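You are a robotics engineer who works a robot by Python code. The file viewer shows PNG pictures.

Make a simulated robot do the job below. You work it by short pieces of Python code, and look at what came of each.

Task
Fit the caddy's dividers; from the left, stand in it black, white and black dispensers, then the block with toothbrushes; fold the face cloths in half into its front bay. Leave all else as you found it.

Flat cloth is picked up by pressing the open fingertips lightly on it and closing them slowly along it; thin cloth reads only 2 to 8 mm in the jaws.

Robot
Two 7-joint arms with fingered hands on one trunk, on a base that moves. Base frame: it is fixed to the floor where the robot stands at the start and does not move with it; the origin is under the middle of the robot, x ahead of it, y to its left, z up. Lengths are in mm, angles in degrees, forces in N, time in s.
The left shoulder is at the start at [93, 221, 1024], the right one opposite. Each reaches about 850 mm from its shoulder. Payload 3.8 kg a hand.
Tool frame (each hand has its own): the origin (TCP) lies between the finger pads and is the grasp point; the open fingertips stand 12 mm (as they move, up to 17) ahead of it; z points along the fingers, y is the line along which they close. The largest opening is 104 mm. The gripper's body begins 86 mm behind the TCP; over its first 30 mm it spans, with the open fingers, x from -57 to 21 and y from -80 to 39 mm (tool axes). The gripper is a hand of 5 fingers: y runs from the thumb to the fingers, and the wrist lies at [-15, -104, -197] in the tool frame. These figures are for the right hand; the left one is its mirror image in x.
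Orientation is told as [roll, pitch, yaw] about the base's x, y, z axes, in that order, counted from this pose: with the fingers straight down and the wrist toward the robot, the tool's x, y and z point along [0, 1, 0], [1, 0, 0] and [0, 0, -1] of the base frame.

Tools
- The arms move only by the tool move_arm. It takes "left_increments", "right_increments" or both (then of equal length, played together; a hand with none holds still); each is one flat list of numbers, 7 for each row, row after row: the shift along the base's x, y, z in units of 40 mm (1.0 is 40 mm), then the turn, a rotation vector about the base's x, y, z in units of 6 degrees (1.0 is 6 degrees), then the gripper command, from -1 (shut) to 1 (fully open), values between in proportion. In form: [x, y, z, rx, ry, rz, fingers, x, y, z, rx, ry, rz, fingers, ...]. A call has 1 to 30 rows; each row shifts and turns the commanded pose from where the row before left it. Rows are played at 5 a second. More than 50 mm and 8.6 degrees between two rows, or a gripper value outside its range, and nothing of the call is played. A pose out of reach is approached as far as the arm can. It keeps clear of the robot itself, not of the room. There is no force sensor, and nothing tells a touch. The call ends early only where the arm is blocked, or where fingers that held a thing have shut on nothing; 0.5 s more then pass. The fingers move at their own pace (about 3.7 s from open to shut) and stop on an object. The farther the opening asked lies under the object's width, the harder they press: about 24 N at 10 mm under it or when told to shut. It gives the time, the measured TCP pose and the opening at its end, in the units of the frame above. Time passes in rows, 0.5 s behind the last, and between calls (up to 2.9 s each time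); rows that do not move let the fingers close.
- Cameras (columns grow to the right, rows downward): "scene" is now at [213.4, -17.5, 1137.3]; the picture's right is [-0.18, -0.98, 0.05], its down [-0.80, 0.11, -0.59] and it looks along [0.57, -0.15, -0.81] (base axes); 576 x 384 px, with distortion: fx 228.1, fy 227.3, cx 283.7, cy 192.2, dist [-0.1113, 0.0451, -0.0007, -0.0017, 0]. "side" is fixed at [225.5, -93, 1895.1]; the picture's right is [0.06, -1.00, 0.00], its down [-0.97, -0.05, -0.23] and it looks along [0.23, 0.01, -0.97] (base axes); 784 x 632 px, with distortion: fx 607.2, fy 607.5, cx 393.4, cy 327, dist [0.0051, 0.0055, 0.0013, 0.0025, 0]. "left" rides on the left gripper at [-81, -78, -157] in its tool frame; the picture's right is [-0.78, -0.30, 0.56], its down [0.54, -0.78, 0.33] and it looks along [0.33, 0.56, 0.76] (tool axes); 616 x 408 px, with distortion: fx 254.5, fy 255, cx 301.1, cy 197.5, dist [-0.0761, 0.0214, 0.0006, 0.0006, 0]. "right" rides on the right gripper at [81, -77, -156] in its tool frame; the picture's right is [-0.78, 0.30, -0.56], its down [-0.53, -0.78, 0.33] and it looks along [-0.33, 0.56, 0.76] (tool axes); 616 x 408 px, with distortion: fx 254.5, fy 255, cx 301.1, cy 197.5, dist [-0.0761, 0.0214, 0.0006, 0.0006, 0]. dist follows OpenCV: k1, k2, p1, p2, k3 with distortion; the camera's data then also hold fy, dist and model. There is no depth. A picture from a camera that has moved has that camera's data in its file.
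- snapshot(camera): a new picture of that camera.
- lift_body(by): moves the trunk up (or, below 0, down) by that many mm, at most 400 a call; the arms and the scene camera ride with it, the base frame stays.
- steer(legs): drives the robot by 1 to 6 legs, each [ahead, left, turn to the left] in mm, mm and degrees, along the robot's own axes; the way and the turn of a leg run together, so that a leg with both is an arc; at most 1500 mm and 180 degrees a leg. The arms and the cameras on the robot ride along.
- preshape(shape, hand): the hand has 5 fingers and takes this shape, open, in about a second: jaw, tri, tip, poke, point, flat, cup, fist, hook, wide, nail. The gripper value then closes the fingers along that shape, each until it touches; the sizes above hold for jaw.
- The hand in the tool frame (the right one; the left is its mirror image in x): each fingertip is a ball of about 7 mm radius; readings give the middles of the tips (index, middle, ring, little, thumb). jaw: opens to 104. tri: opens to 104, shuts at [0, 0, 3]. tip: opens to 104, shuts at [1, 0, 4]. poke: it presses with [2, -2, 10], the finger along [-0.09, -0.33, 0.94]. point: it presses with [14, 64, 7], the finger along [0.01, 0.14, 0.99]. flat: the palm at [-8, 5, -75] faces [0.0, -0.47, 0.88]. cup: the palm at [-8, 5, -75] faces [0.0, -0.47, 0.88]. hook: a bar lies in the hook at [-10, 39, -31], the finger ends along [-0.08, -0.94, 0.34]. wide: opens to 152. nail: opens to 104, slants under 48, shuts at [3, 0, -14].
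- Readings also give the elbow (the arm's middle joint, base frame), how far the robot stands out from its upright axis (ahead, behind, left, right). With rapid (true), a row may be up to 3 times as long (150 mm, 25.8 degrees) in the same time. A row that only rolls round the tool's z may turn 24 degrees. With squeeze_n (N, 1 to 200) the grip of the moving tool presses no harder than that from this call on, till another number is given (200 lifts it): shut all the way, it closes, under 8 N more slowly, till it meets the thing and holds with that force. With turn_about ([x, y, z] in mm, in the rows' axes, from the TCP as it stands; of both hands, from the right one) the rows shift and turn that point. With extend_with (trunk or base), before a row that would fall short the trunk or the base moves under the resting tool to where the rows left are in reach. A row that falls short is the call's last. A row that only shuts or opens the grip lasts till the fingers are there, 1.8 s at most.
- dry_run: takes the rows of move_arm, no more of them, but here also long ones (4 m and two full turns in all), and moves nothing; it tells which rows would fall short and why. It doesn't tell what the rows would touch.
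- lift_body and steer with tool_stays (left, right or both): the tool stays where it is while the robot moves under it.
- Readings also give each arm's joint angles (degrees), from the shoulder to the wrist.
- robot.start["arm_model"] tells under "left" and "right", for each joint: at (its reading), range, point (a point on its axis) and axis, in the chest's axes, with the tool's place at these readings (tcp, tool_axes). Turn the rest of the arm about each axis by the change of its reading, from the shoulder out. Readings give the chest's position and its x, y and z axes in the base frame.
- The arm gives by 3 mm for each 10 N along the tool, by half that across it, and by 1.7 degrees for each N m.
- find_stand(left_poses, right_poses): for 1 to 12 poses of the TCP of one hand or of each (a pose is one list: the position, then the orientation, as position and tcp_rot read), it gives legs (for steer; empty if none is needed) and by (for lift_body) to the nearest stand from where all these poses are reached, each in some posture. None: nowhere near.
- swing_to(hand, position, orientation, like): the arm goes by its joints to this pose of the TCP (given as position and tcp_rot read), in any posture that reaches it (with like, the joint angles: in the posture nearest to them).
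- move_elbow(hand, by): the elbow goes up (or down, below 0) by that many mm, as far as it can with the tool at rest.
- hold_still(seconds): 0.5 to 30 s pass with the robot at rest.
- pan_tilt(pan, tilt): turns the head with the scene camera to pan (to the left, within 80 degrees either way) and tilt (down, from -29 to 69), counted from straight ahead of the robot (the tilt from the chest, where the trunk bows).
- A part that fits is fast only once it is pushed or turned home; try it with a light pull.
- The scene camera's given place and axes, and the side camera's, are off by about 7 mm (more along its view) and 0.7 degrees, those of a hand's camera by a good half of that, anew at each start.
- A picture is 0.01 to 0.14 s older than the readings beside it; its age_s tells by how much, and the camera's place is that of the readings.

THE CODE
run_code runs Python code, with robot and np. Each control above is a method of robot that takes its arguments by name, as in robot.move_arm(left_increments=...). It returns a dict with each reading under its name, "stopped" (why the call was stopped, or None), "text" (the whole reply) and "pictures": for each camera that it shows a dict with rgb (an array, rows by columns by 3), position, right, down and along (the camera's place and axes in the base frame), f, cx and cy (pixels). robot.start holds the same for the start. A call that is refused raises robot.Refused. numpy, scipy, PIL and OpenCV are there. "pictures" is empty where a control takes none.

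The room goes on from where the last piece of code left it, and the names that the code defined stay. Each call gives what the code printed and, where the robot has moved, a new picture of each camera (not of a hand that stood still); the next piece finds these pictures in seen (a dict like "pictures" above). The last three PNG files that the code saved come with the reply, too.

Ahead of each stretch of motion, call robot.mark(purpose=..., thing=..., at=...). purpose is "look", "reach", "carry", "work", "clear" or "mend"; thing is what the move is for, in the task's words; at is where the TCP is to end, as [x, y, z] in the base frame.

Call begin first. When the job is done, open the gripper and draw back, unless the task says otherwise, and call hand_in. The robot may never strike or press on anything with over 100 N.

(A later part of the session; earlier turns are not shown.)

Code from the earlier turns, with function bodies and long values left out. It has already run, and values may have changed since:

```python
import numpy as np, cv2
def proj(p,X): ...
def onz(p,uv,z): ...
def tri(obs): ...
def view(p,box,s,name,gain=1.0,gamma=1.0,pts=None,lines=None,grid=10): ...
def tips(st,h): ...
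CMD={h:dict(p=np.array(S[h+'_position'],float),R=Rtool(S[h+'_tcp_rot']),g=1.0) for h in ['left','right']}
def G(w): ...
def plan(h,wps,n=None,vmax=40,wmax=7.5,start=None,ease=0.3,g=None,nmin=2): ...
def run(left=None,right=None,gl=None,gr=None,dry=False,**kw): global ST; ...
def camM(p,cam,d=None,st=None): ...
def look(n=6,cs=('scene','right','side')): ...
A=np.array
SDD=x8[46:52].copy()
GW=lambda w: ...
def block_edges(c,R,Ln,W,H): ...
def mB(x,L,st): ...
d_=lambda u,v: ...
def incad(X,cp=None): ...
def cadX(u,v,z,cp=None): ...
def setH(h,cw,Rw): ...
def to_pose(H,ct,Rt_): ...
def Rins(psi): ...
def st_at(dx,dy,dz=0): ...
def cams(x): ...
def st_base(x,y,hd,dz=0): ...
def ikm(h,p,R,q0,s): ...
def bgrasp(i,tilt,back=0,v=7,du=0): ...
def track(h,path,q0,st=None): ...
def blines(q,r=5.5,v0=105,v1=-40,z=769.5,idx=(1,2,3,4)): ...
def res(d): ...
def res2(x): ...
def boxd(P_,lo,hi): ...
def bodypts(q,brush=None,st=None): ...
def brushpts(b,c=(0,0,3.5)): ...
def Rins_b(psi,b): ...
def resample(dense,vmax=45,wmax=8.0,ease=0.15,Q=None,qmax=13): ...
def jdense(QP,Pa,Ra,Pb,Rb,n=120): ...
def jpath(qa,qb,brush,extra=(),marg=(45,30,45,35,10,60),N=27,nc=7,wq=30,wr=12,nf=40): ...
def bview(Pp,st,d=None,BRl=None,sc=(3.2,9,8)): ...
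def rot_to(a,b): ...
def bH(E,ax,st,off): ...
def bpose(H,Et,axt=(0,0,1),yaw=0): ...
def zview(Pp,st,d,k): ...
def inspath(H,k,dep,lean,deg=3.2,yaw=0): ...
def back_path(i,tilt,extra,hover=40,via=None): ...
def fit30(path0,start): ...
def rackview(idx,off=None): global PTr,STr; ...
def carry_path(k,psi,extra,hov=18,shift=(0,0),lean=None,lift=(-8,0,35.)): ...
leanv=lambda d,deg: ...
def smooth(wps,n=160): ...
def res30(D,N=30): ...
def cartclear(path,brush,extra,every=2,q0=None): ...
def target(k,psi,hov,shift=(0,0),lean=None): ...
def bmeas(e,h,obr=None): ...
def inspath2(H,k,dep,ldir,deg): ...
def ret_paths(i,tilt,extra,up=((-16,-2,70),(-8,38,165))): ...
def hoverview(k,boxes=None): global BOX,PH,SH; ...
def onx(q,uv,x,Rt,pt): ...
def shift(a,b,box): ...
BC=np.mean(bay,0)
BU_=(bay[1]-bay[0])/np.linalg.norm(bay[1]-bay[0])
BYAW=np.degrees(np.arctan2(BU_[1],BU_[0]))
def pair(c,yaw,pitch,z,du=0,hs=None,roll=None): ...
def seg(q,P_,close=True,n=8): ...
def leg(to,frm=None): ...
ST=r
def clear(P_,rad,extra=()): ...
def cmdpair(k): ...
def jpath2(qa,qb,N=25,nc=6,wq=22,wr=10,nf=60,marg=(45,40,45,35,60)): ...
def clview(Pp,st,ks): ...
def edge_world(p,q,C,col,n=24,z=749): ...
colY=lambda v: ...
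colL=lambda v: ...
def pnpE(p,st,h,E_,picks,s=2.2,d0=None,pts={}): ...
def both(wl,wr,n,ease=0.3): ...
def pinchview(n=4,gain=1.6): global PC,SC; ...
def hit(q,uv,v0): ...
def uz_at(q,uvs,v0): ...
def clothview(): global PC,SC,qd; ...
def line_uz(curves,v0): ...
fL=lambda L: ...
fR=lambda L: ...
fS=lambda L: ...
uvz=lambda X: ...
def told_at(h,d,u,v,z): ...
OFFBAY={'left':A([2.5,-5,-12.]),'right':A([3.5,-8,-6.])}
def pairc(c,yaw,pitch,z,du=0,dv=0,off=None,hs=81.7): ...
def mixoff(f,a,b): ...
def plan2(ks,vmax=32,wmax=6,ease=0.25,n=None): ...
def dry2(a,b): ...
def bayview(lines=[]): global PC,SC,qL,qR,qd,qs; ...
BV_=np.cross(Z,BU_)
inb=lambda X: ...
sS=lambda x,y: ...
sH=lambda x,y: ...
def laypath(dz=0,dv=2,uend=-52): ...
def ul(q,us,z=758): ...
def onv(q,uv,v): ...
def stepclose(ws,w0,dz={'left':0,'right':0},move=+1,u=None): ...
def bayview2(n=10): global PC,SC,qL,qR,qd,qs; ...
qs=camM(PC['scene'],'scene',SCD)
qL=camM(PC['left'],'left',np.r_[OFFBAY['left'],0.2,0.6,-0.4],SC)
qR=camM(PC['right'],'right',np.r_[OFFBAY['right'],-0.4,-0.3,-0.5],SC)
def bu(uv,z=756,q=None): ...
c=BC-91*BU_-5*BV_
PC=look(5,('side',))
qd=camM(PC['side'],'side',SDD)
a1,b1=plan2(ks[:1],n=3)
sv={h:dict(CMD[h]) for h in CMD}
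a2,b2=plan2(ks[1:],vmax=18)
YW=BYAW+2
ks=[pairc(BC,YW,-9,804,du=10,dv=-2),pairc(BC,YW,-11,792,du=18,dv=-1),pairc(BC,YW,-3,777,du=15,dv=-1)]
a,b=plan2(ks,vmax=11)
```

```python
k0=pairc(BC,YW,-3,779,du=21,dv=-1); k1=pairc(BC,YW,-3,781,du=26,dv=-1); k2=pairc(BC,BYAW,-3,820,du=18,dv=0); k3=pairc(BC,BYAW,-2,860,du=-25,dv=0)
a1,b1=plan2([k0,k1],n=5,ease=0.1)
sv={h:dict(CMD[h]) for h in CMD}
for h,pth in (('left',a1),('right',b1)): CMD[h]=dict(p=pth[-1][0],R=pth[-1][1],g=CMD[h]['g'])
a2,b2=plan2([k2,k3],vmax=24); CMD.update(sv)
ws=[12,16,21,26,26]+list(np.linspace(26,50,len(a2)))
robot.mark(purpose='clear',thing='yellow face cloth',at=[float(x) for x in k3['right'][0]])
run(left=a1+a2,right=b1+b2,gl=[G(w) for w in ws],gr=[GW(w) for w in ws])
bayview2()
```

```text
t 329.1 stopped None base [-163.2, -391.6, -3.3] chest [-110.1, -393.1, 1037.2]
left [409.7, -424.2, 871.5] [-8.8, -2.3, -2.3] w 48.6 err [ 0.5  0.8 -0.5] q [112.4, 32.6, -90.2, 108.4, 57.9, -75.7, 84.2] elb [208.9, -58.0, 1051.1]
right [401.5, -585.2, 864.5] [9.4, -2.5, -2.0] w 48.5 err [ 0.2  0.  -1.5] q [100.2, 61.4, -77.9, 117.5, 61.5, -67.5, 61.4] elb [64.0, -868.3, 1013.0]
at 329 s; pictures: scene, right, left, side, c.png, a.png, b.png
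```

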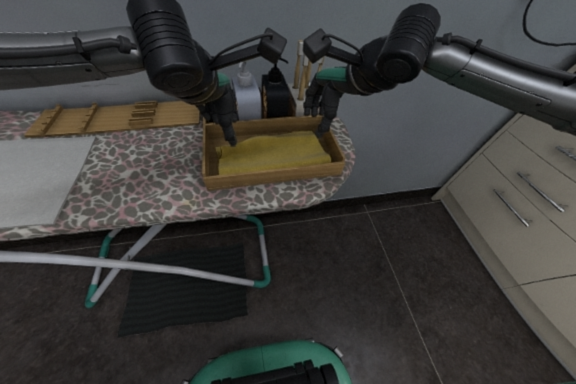

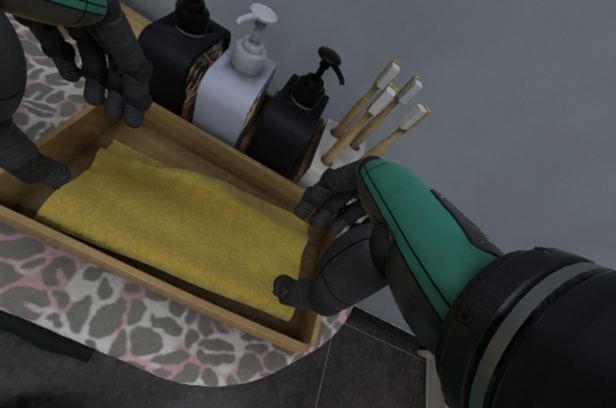

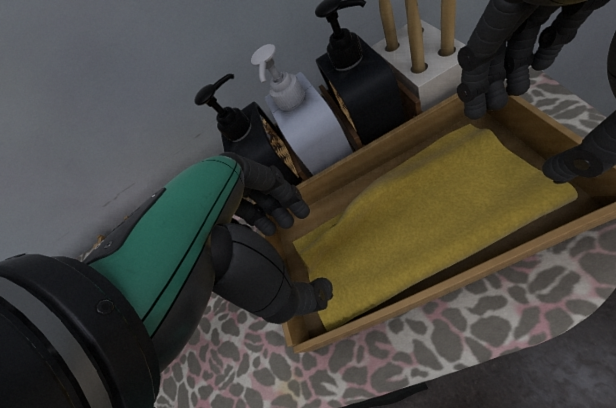

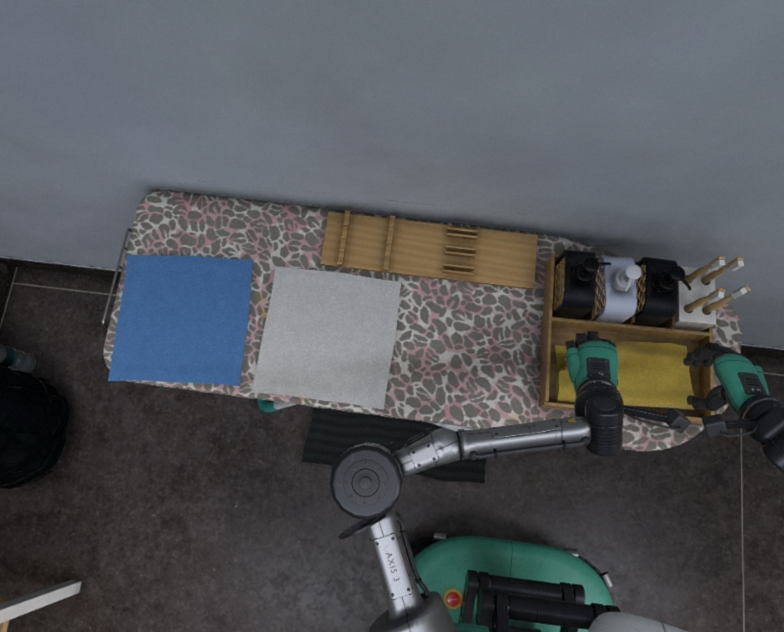

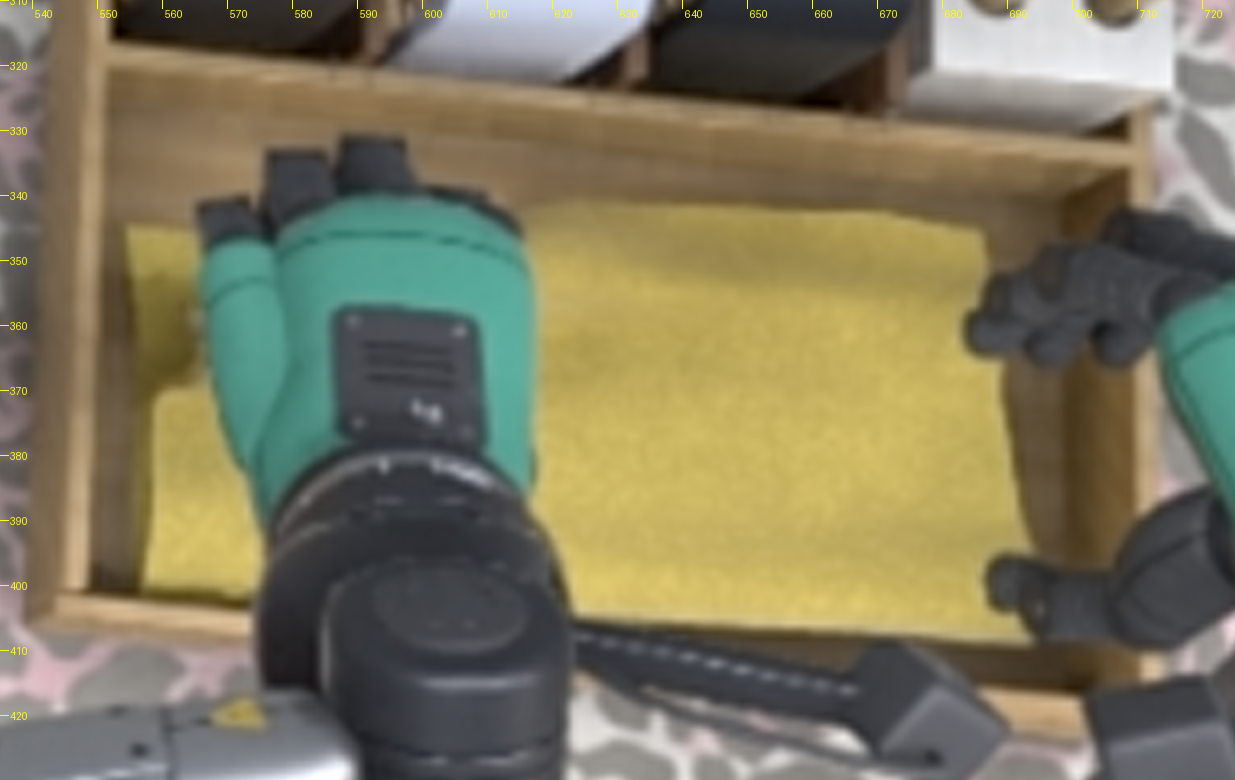

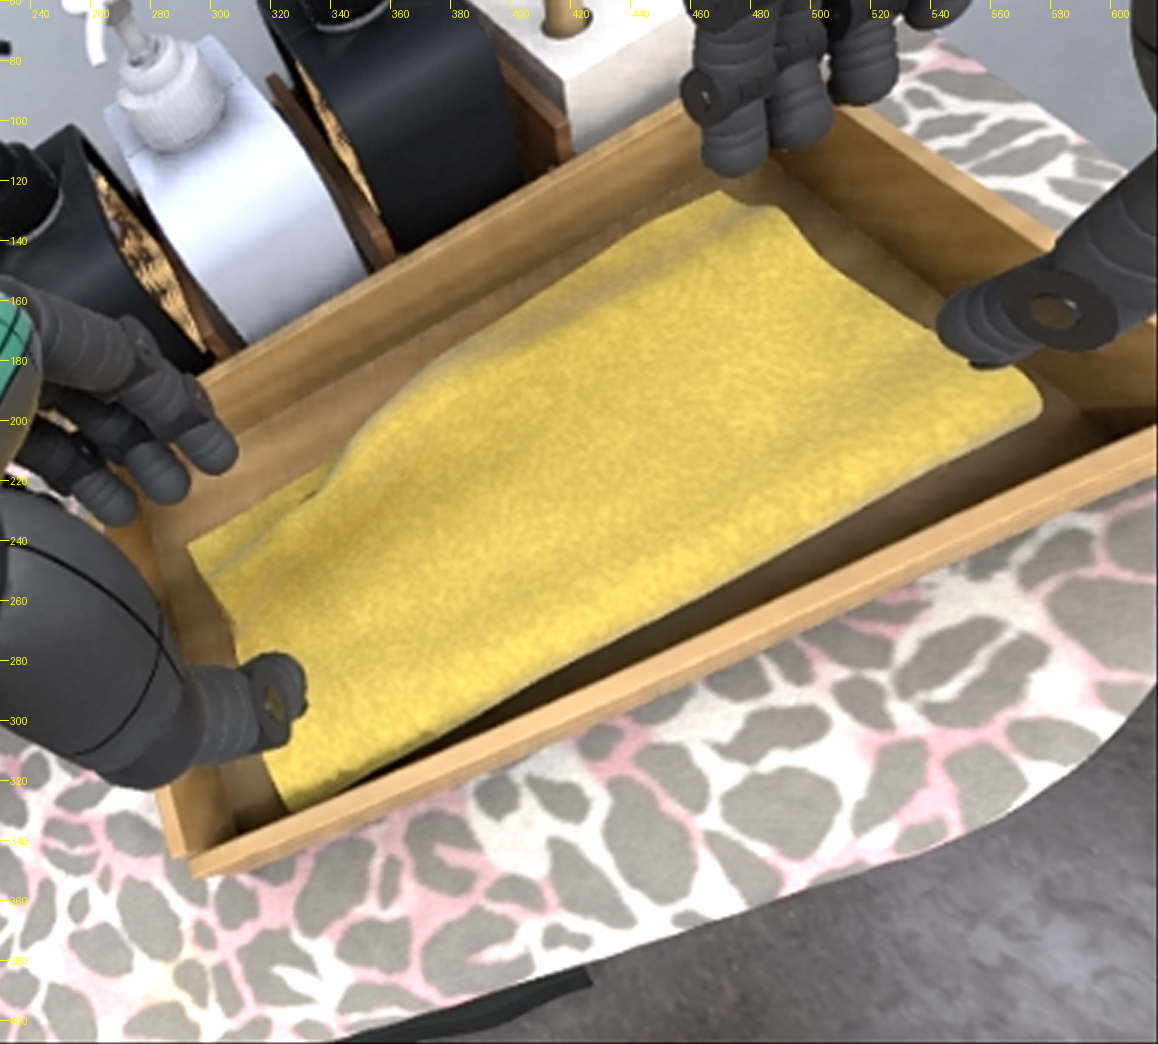

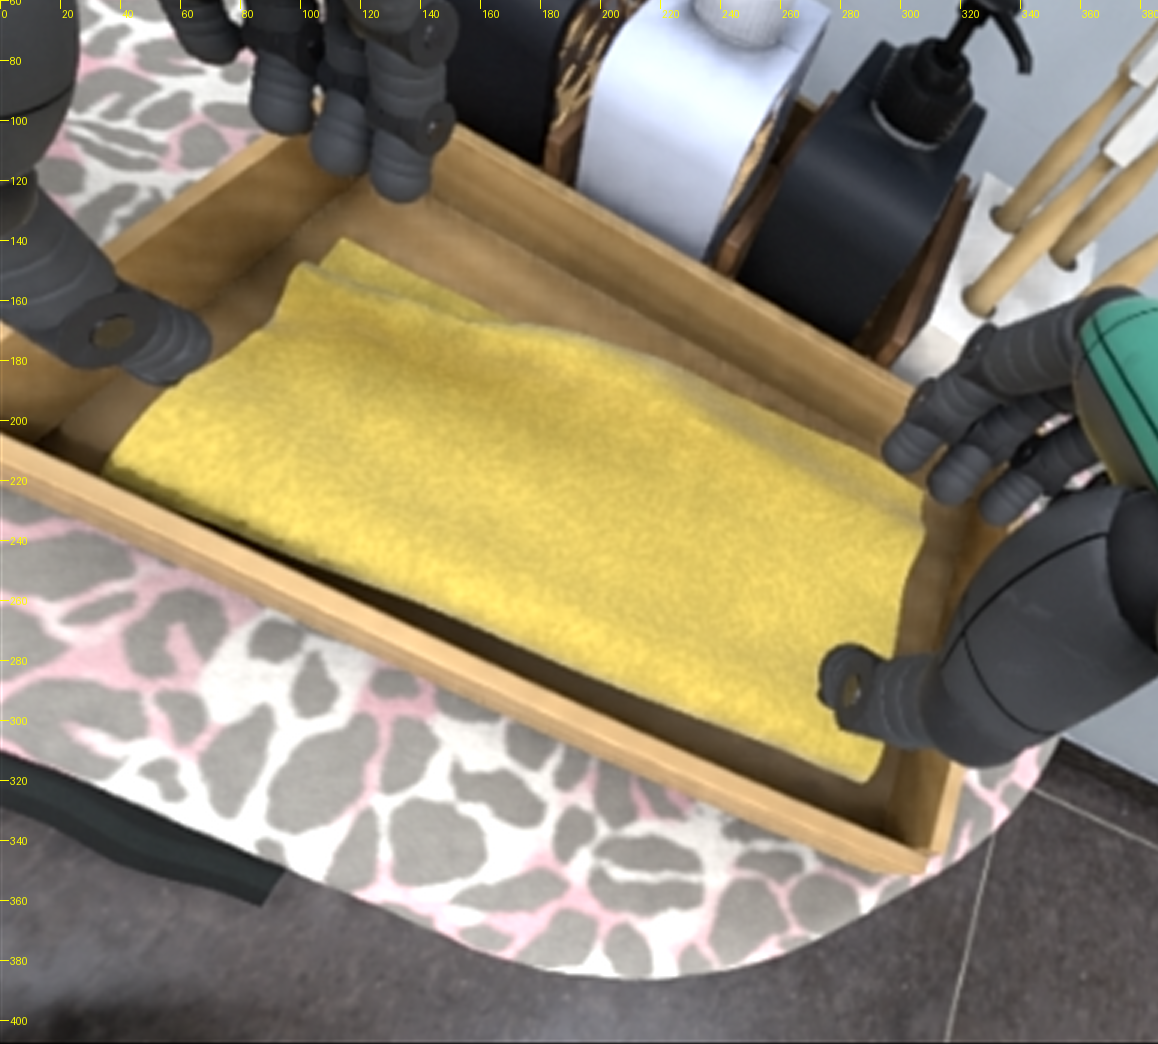

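```python
view(qR,(50,115,200,215),8,'b.png',gain=1.9,gamma=1.0,grid=10)
view(qL,(270,190,380,300),9,'a.png',gain=2.0,gamma=1.0,grid=10)
view(qs,(200,120,280,185),14,'c.png',gain=1.6,gamma=0.9,grid=10)
```

```text
at 329 s; pictures: b.png, a.png, c.png
```

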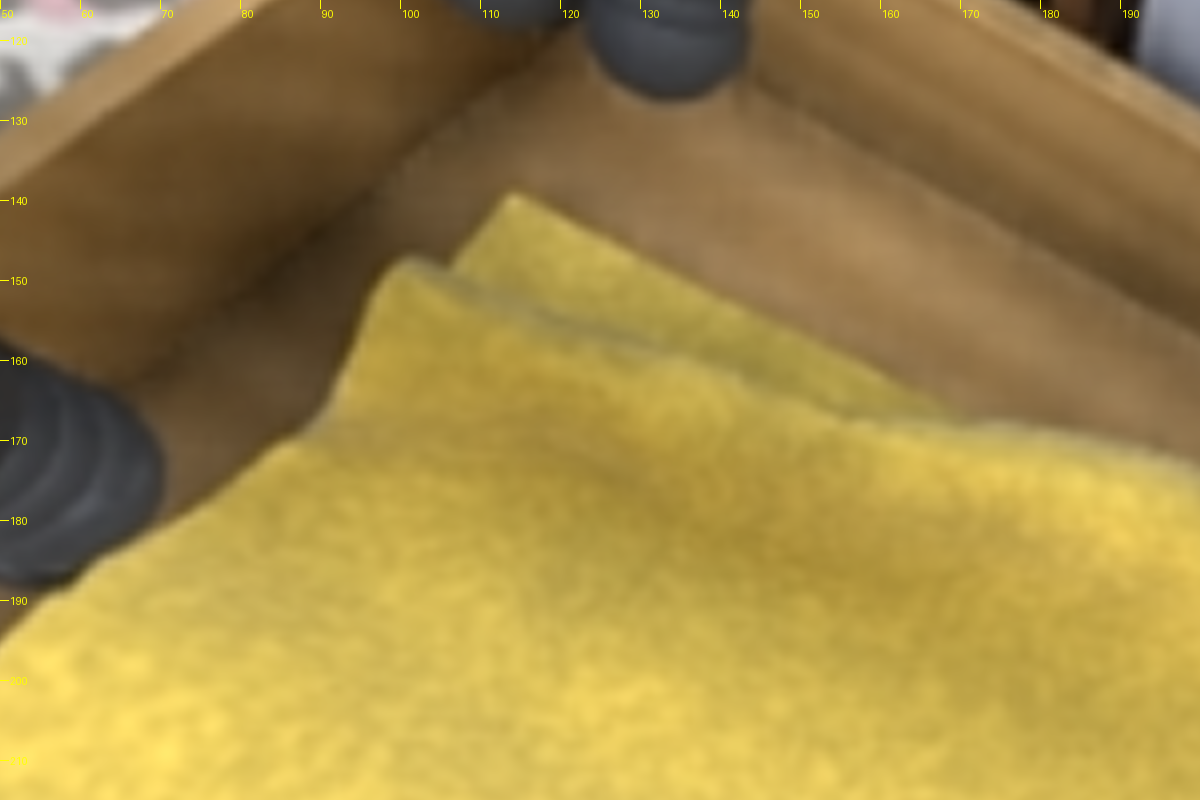

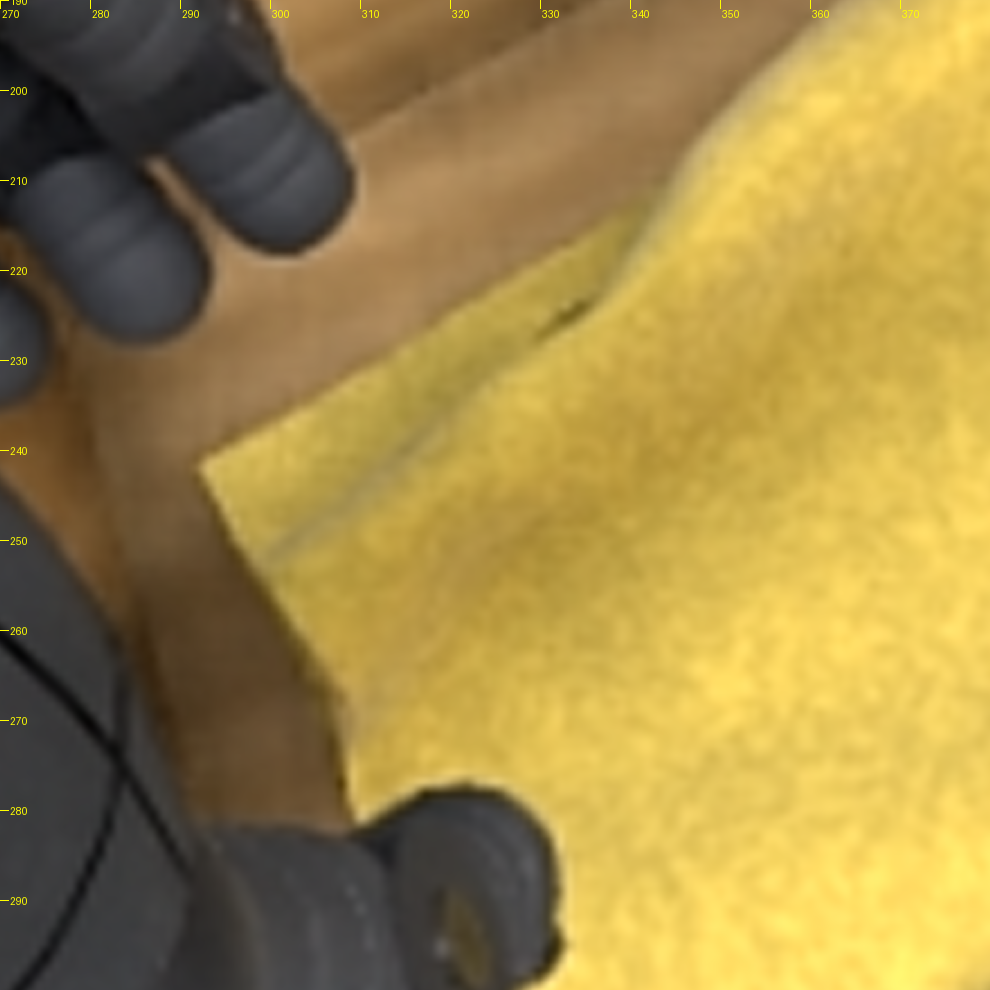

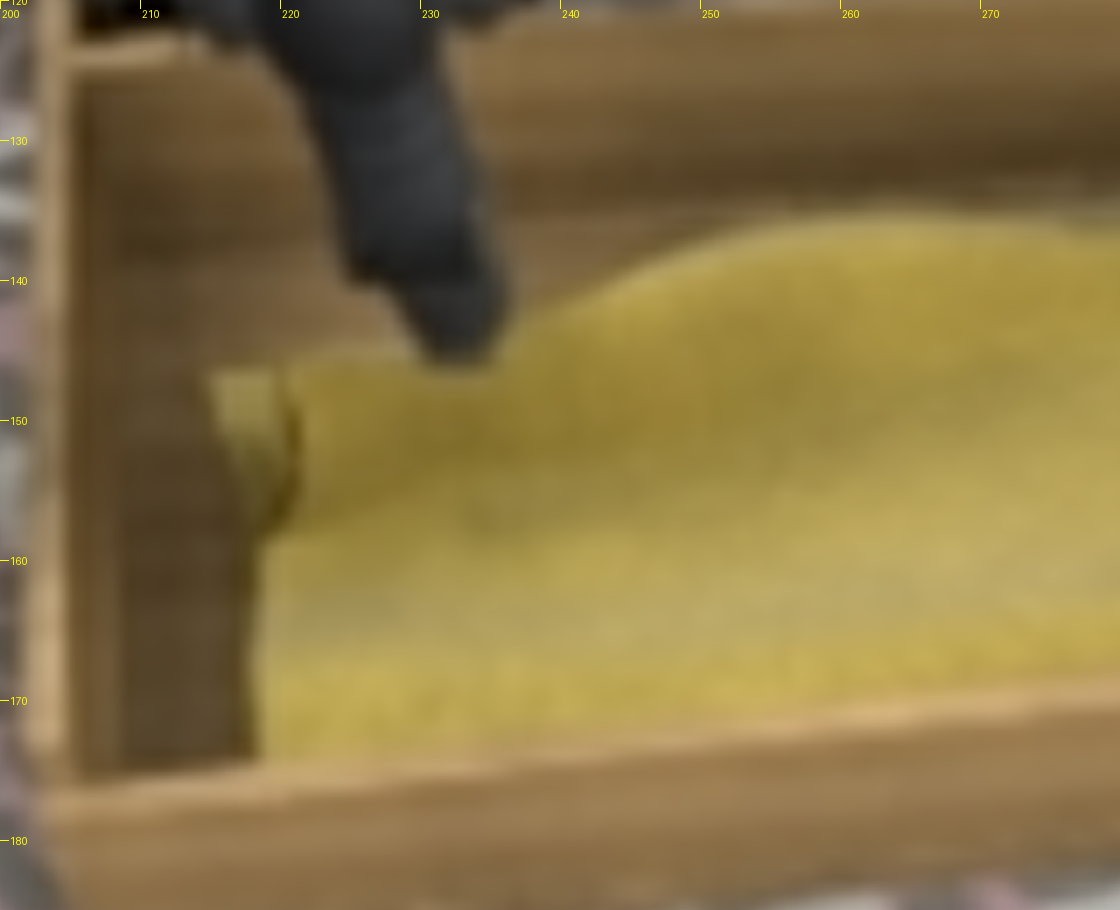

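```python
X,e=tri([(qR,A((100.5,147.3))),(qL,A((299.5,252))),(qs,A((220,146.5)))]); print('ridge top',inb(X),e); XR=X; print(proj(qd,X))
X,e=tri([(qR,A((114.2,139.2))),(qL,A((292,241.7))),(qs,A((214.7,146.3))),(qd,A((554.5,344.7)))]); print('bottom corner',inb(X),e)
X,e=tri([(qR,A((89,168.7))),(qL,A((309,272))),(qs,A((218.7,158.2))),(qd,A((558.6,370.3)))]); print('ridge foot',inb(X),e)
for z in (758,762,770): print(z,'slit',inb(onz(qL,(333,224.5),z)),'patch',bu((565,358.5),z))
view(qd,(545,335,585,385),20,'c.png',gain=1.7,gamma=0.8,grid=5,pts=proj(qd,XR))
print('R corner top',bu((686.3,345.3),758),'mid',bu((630,341),758),bu((668,342.5),758),'fold',bu((693,408.5),762),bu((630,406),762),bu((557,400),762))
```

```text
ridge top [5.6, 113.5, 785.0] [array([0.6, 0.9]), array([0.2, 0.2]), array([-0.4, -0.4])]
[[565.7 359.2]]
bottom corner [37.1, 128.3, 756.9] [array([-0.7, -0.5]), array([ 0.4, -0.8]), array([0. , 0.2]), array([-0.1,  0.2])]
ridge foot [-10.3, 119.0, 762.5] [array([-1.4,  0.7]), array([-0.5,  0.3]), array([0.2, 0.3]), array([ 0.5, -0.9])]
758 slit [30.5, 73.0, 758.0] patch [12.5, 107.6, 758.0]
762 slit [28.5, 72.3, 762.0] patch [11.7, 108.7, 762.0]
770 slit [24.3, 70.9, 770.0] patch [10.0, 110.8, 770.0]
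R corner top [61.6, -119.9, 758.0] mid [59.0, -13.9, 758.0] [63.5, -85.5, 758.0] fold [-58.1, -129.0, 762.0] [-65.5, -13.8, 762.0] [-68.2, 120.6, 762.0]
at 329 s; pictures: c.png
```

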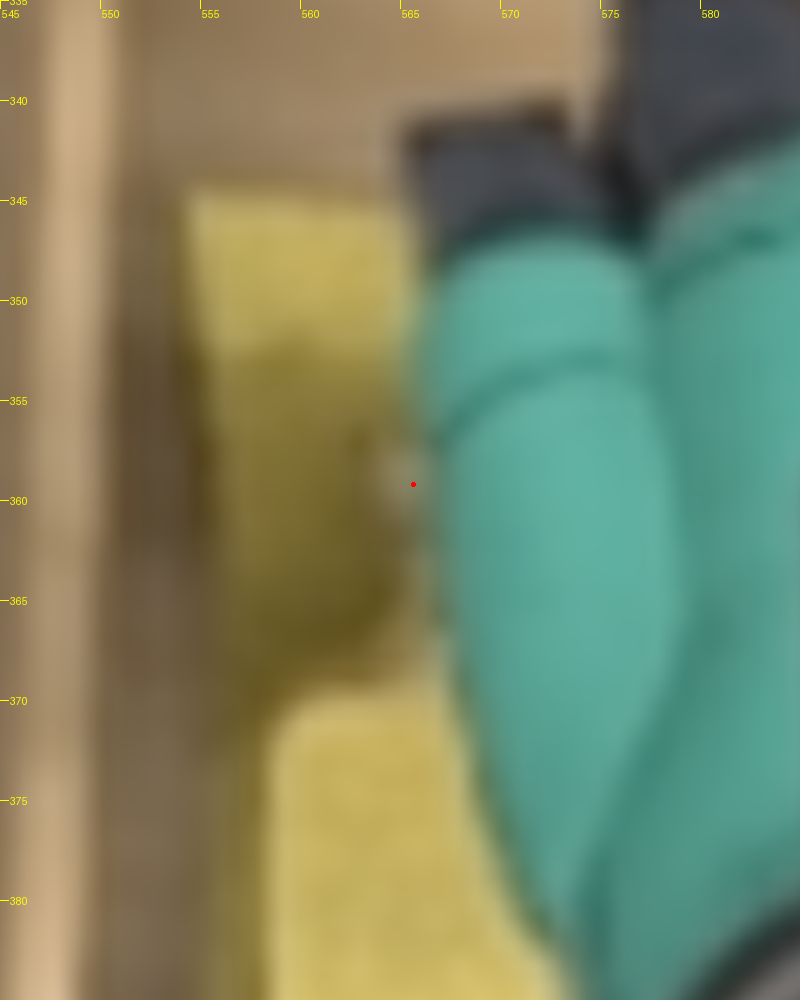

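```python
def one(h,pitch,z,u,v,yaw=None):
    s=1 if h=='left' else -1
    return pairc(BC,BYAW if yaw is None else yaw,pitch,z,du=u,dv=v-s*81.7)[h]
k=one('left',0,800,2,86)
robot.mark(purpose='mend',thing='yellow face cloth',at=[float(x) for x in k[0]])
pa=plan('left',[k],n=6)
run(left=pa,gl=G(32))
bayview2()
view(qL,(250,170,400,320),7,'a.png',gain=2.0,gamma=1.0,grid=10)
view(qR,(50,115,200,235),8,'b.png',gain=1.9,gamma=1.0,grid=10)
```

```text
t 330.7 stopped None base [-163.2, -391.6, -3.3] chest [-109.9, -392.9, 1036.5]
left [437.2, -422.1, 811.4] [-8.9, 0.0, -2.4] w 32.9 err [ 0.9 -0.3 -0.6] q [107.6, 30.8, -94.1, 101.1, 55.1, -68.9, 82.1] elb [214.0, -67.1, 1026.1]
at 331 s; pictures: scene, left, side, c.png, a.png, b.png
```

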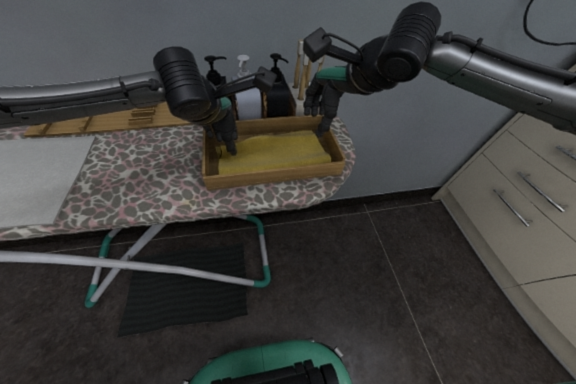

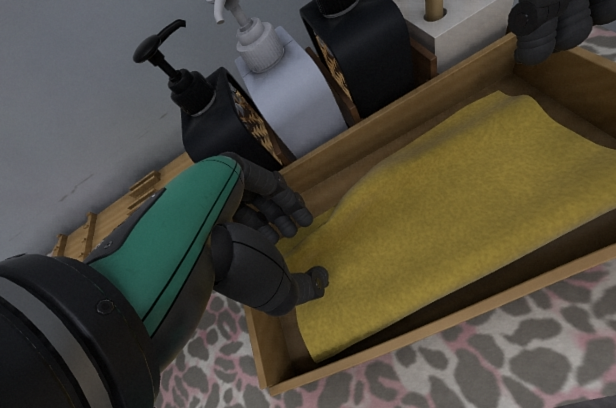

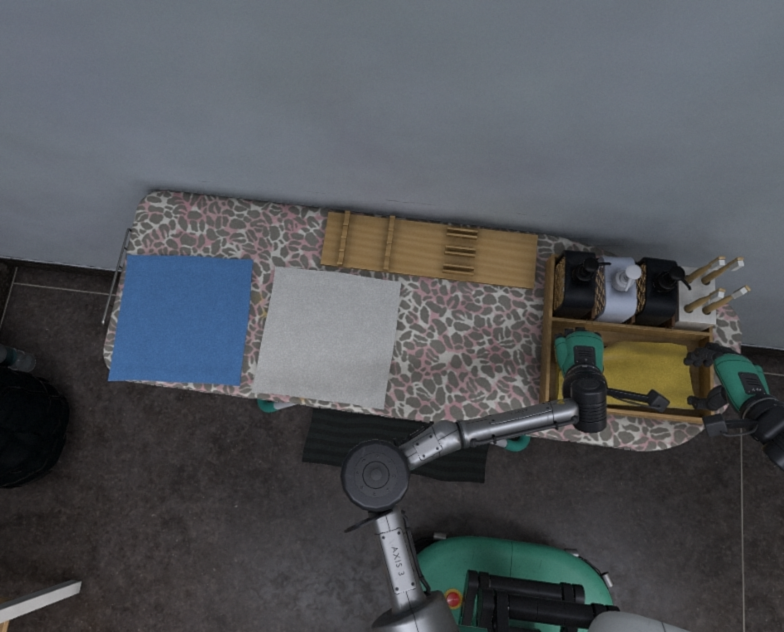

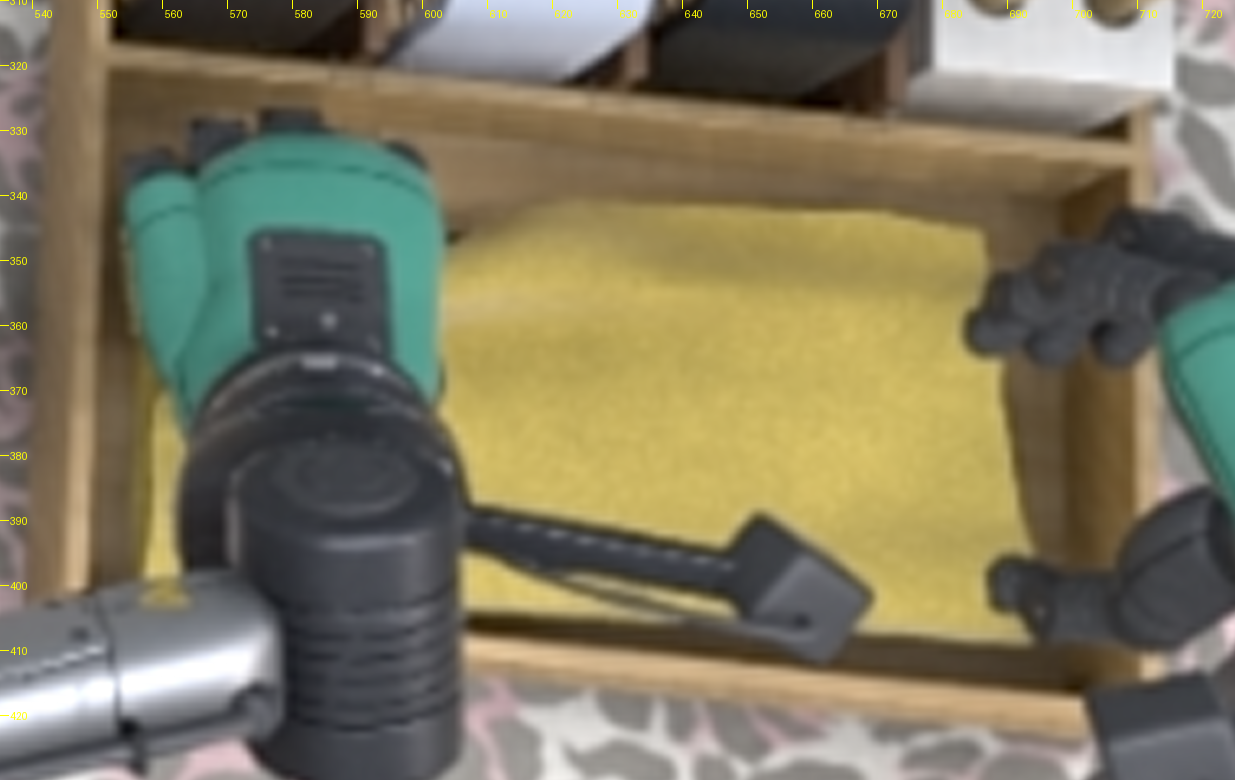

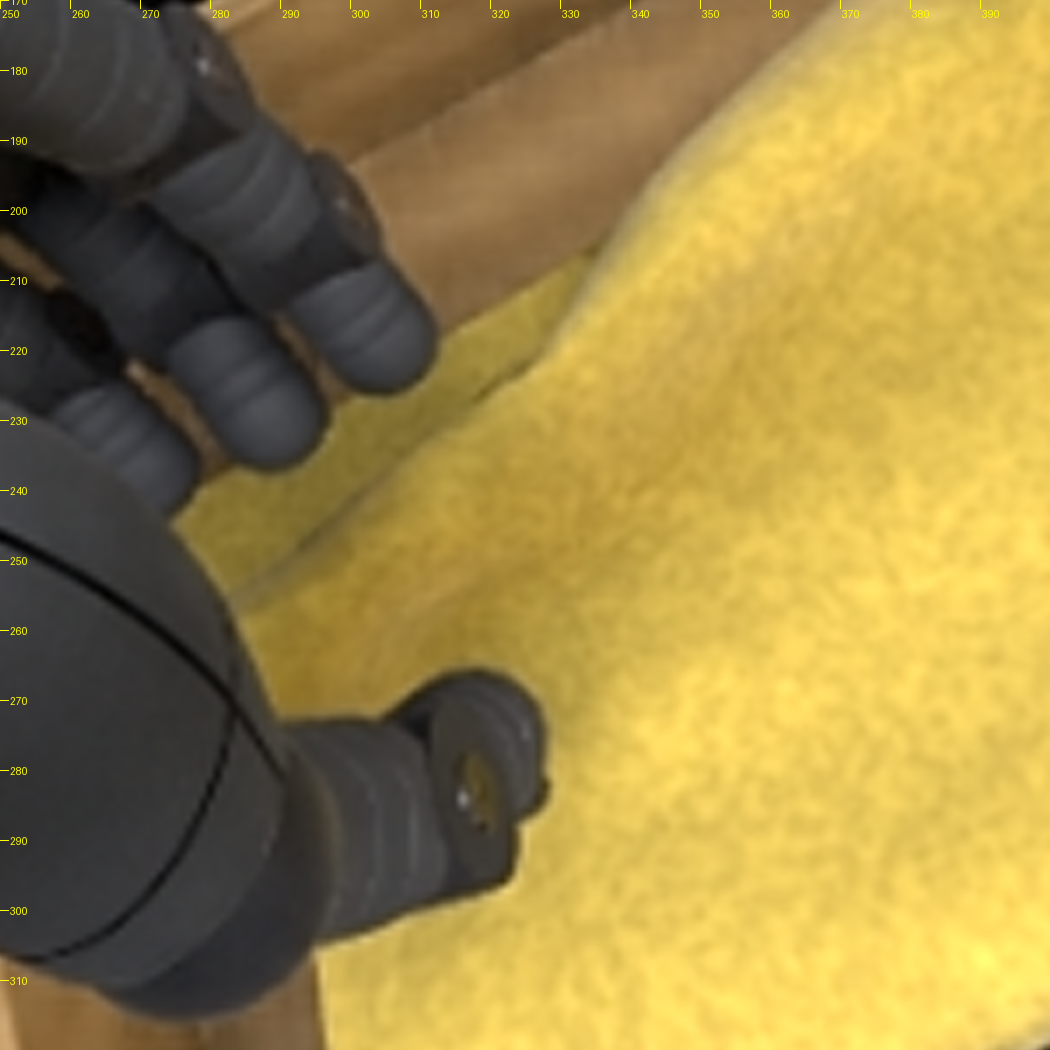

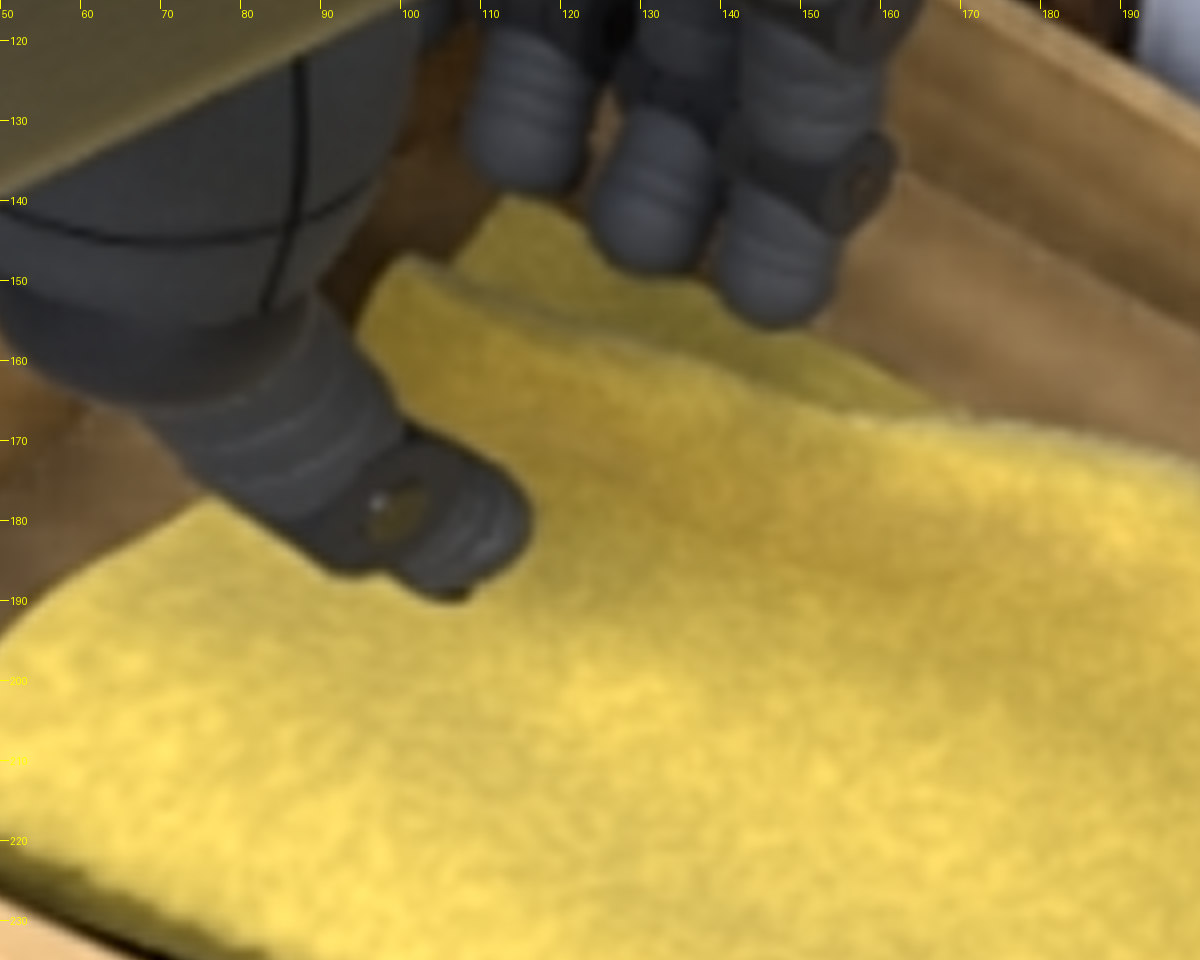

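```python
W_=22; hw=W_/2+7
ks=[one('left',3,z,u-hw,85) for u,z in ((19,789),(6,784),(-5,778),(-9,773.5))]
robot.mark(purpose='mend',thing='yellow face cloth',at=[float(x) for x in ks[-1][0]])
pa=plan('left',ks,n=9,ease=0.2)
run(left=pa,gl=G(W_))
print([inb(t+OFFBAY['left']) for t in tips(ST,'left')])
bayview2()
view(qL,(250,170,400,320),7,'a.png',gain=2.0,gamma=1.0,grid=10)
view(qR,(50,115,200,235),8,'b.png',gain=1.9,gamma=1.0,grid=10)
```

```text
t 333.0 stopped None base [-163.1, -391.6, -3.3] chest [-109.9, -392.9, 1036.6]
left [409.9, -422.1, 788.4] [-9.0, 2.5, -2.3] w 24.4 err [ 2.6 -0.5  2.9] q [105.2, 31.9, -94.4, 105.0, 54.1, -70.1, 84.9] elb [212.2, -61.0, 1015.1]
[[-5.8, 78.1, 772.2], [-4.6, 93.8, 769.8], [-6.0, 110.9, 771.8], [-4.1, 129.3, 782.6], [-43.5, 83.9, 774.2]]
at 333 s; pictures: scene, left, side, c.png, a.png, b.png
```

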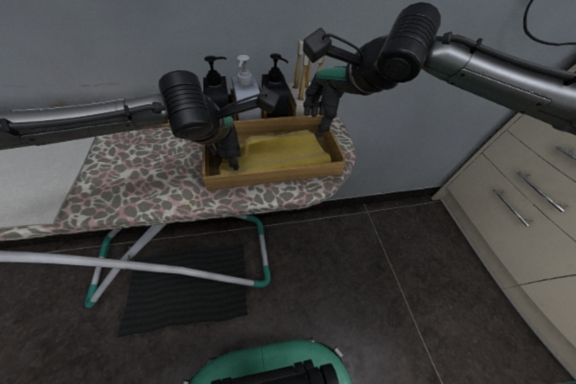

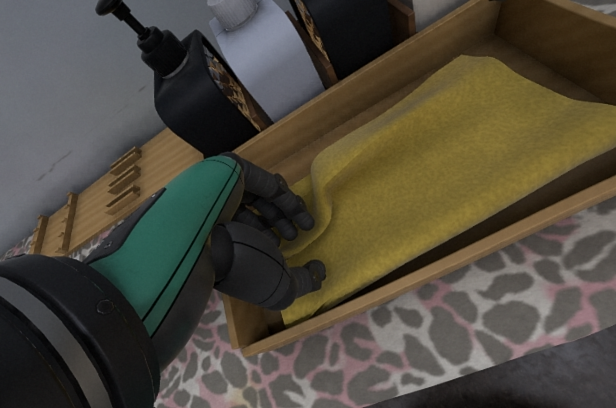

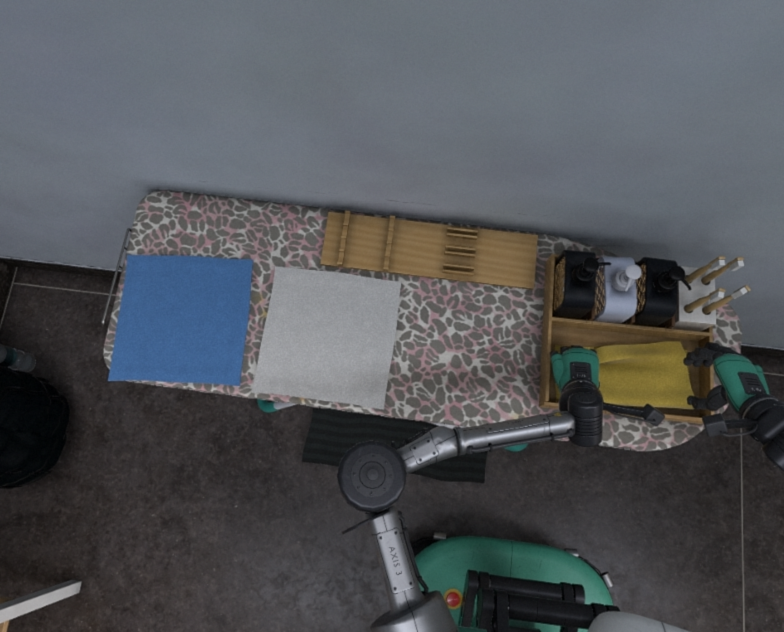

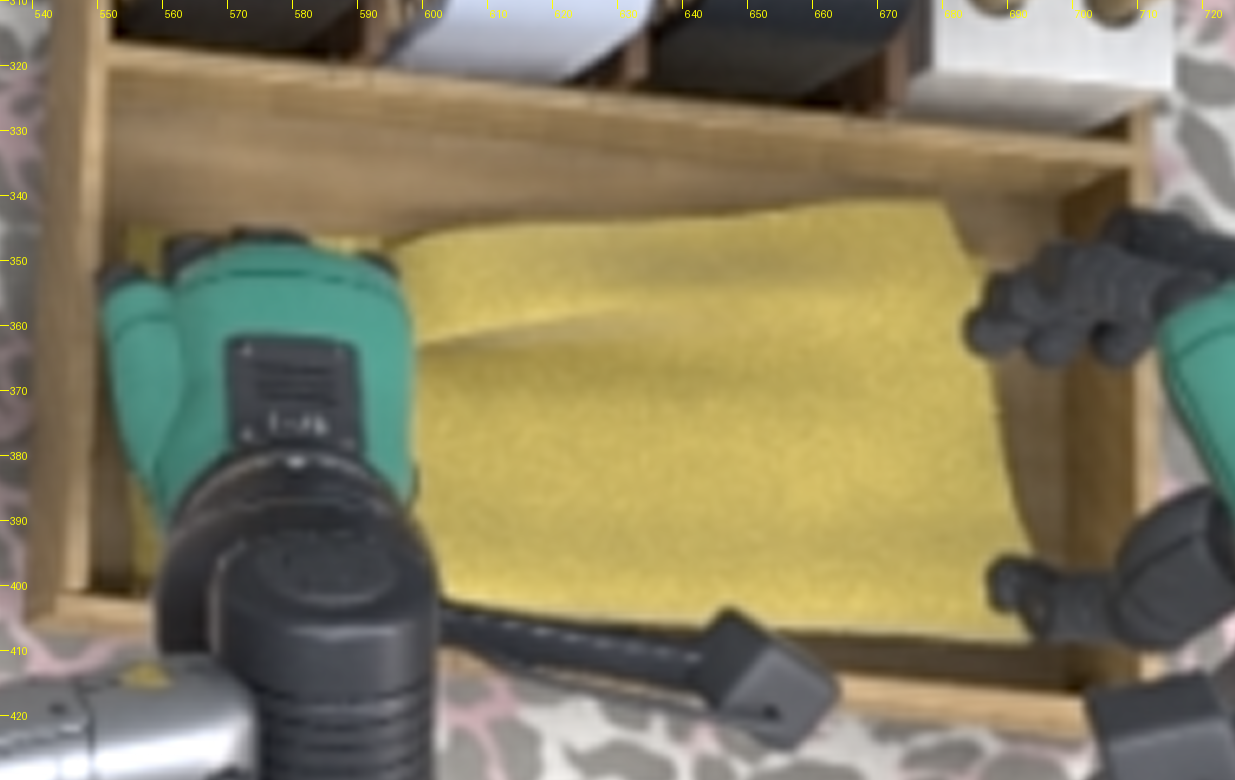

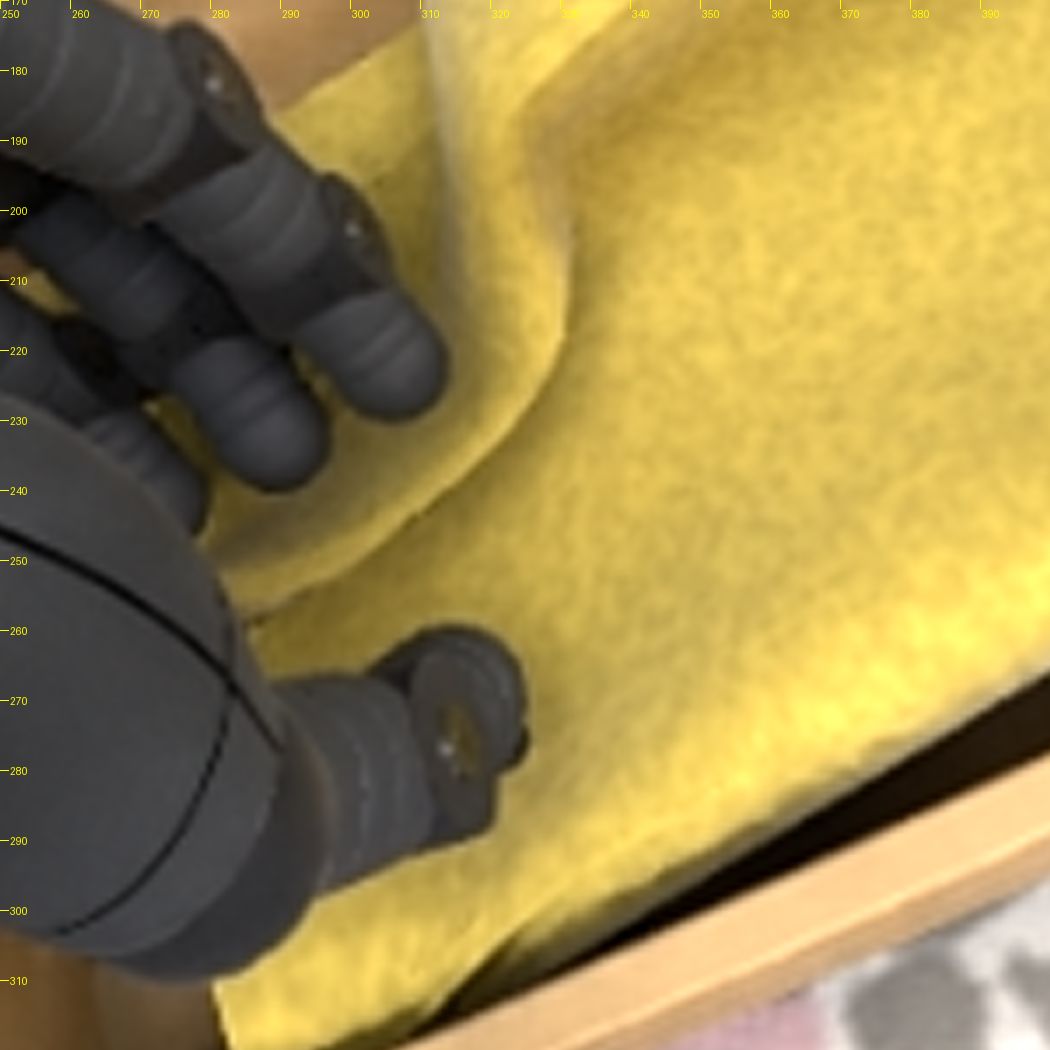

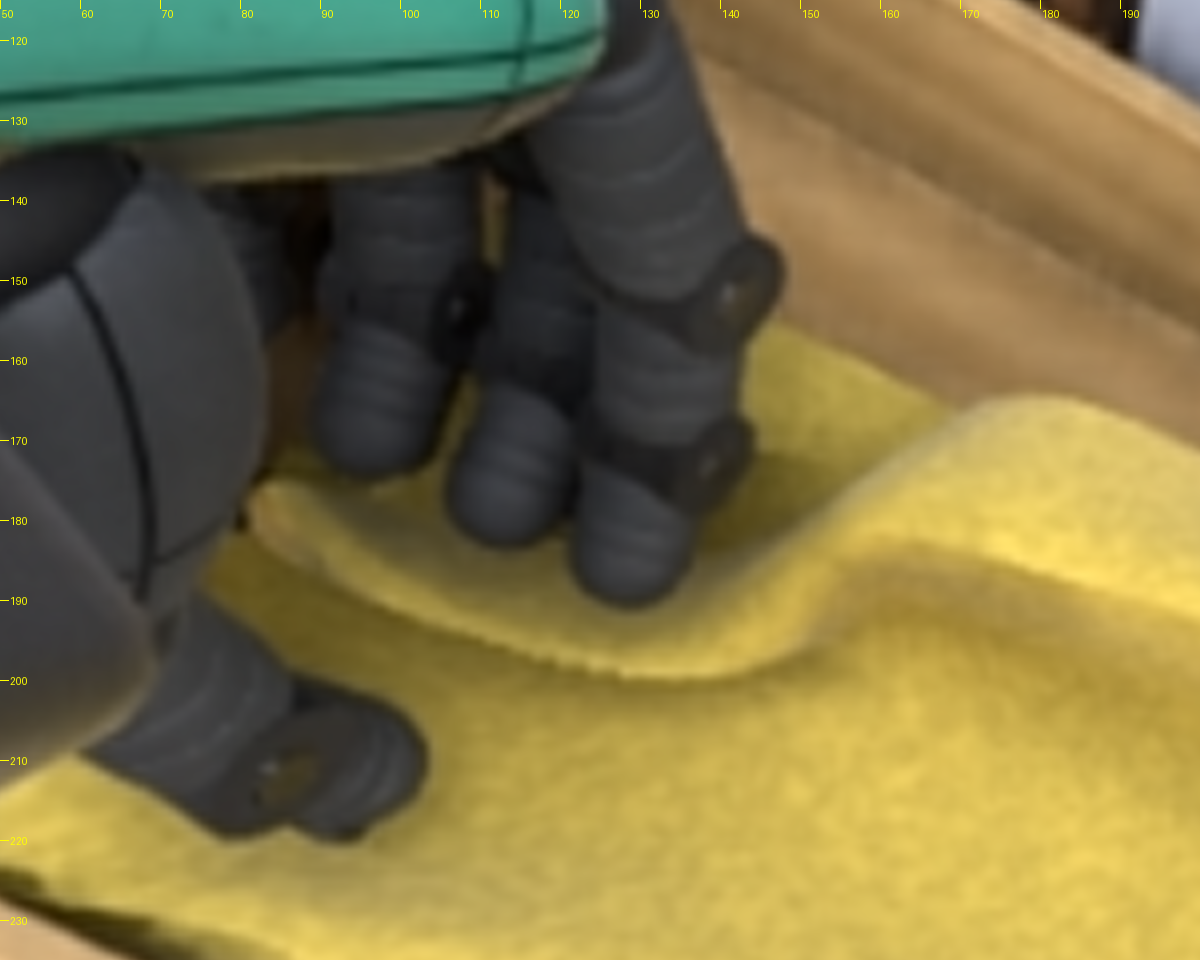

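```python
k=one('left',3,772.5,14-hw,84)
robot.mark(purpose='mend',thing='yellow face cloth',at=[float(x) for x in k[0]])
run(left=plan('left',[k],n=6,ease=0.2))
print([inb(t+OFFBAY['left']) for t in tips(ST,'left')])
bayview2()
view(qL,(250,170,400,320),7,'a.png',gain=2.0,gamma=1.0,grid=10)
view(qR,(50,115,200,235),8,'b.png',gain=1.9,gamma=1.0,grid=10)
```

```text
t 334.6 stopped None base [-163.2, -391.6, -3.3] chest [-111.6, -392.9, 1038.2]
left [428.6, -424.2, 786.3] [-8.9, 3.0, -2.4] w 19.2 err [-1.6 -0.7  1.8] q [105.0, 29.9, -94.7, 99.5, 55.8, -68.0, 81.8] elb [214.9, -71.2, 1016.0]
[[9.0, 76.5, 772.2], [8.5, 94.1, 770.0], [5.7, 110.0, 769.6], [10.2, 127.3, 779.2], [-23.3, 83.8, 772.8]]
at 335 s; pictures: scene, left, side, c.png, a.png, b.png
```

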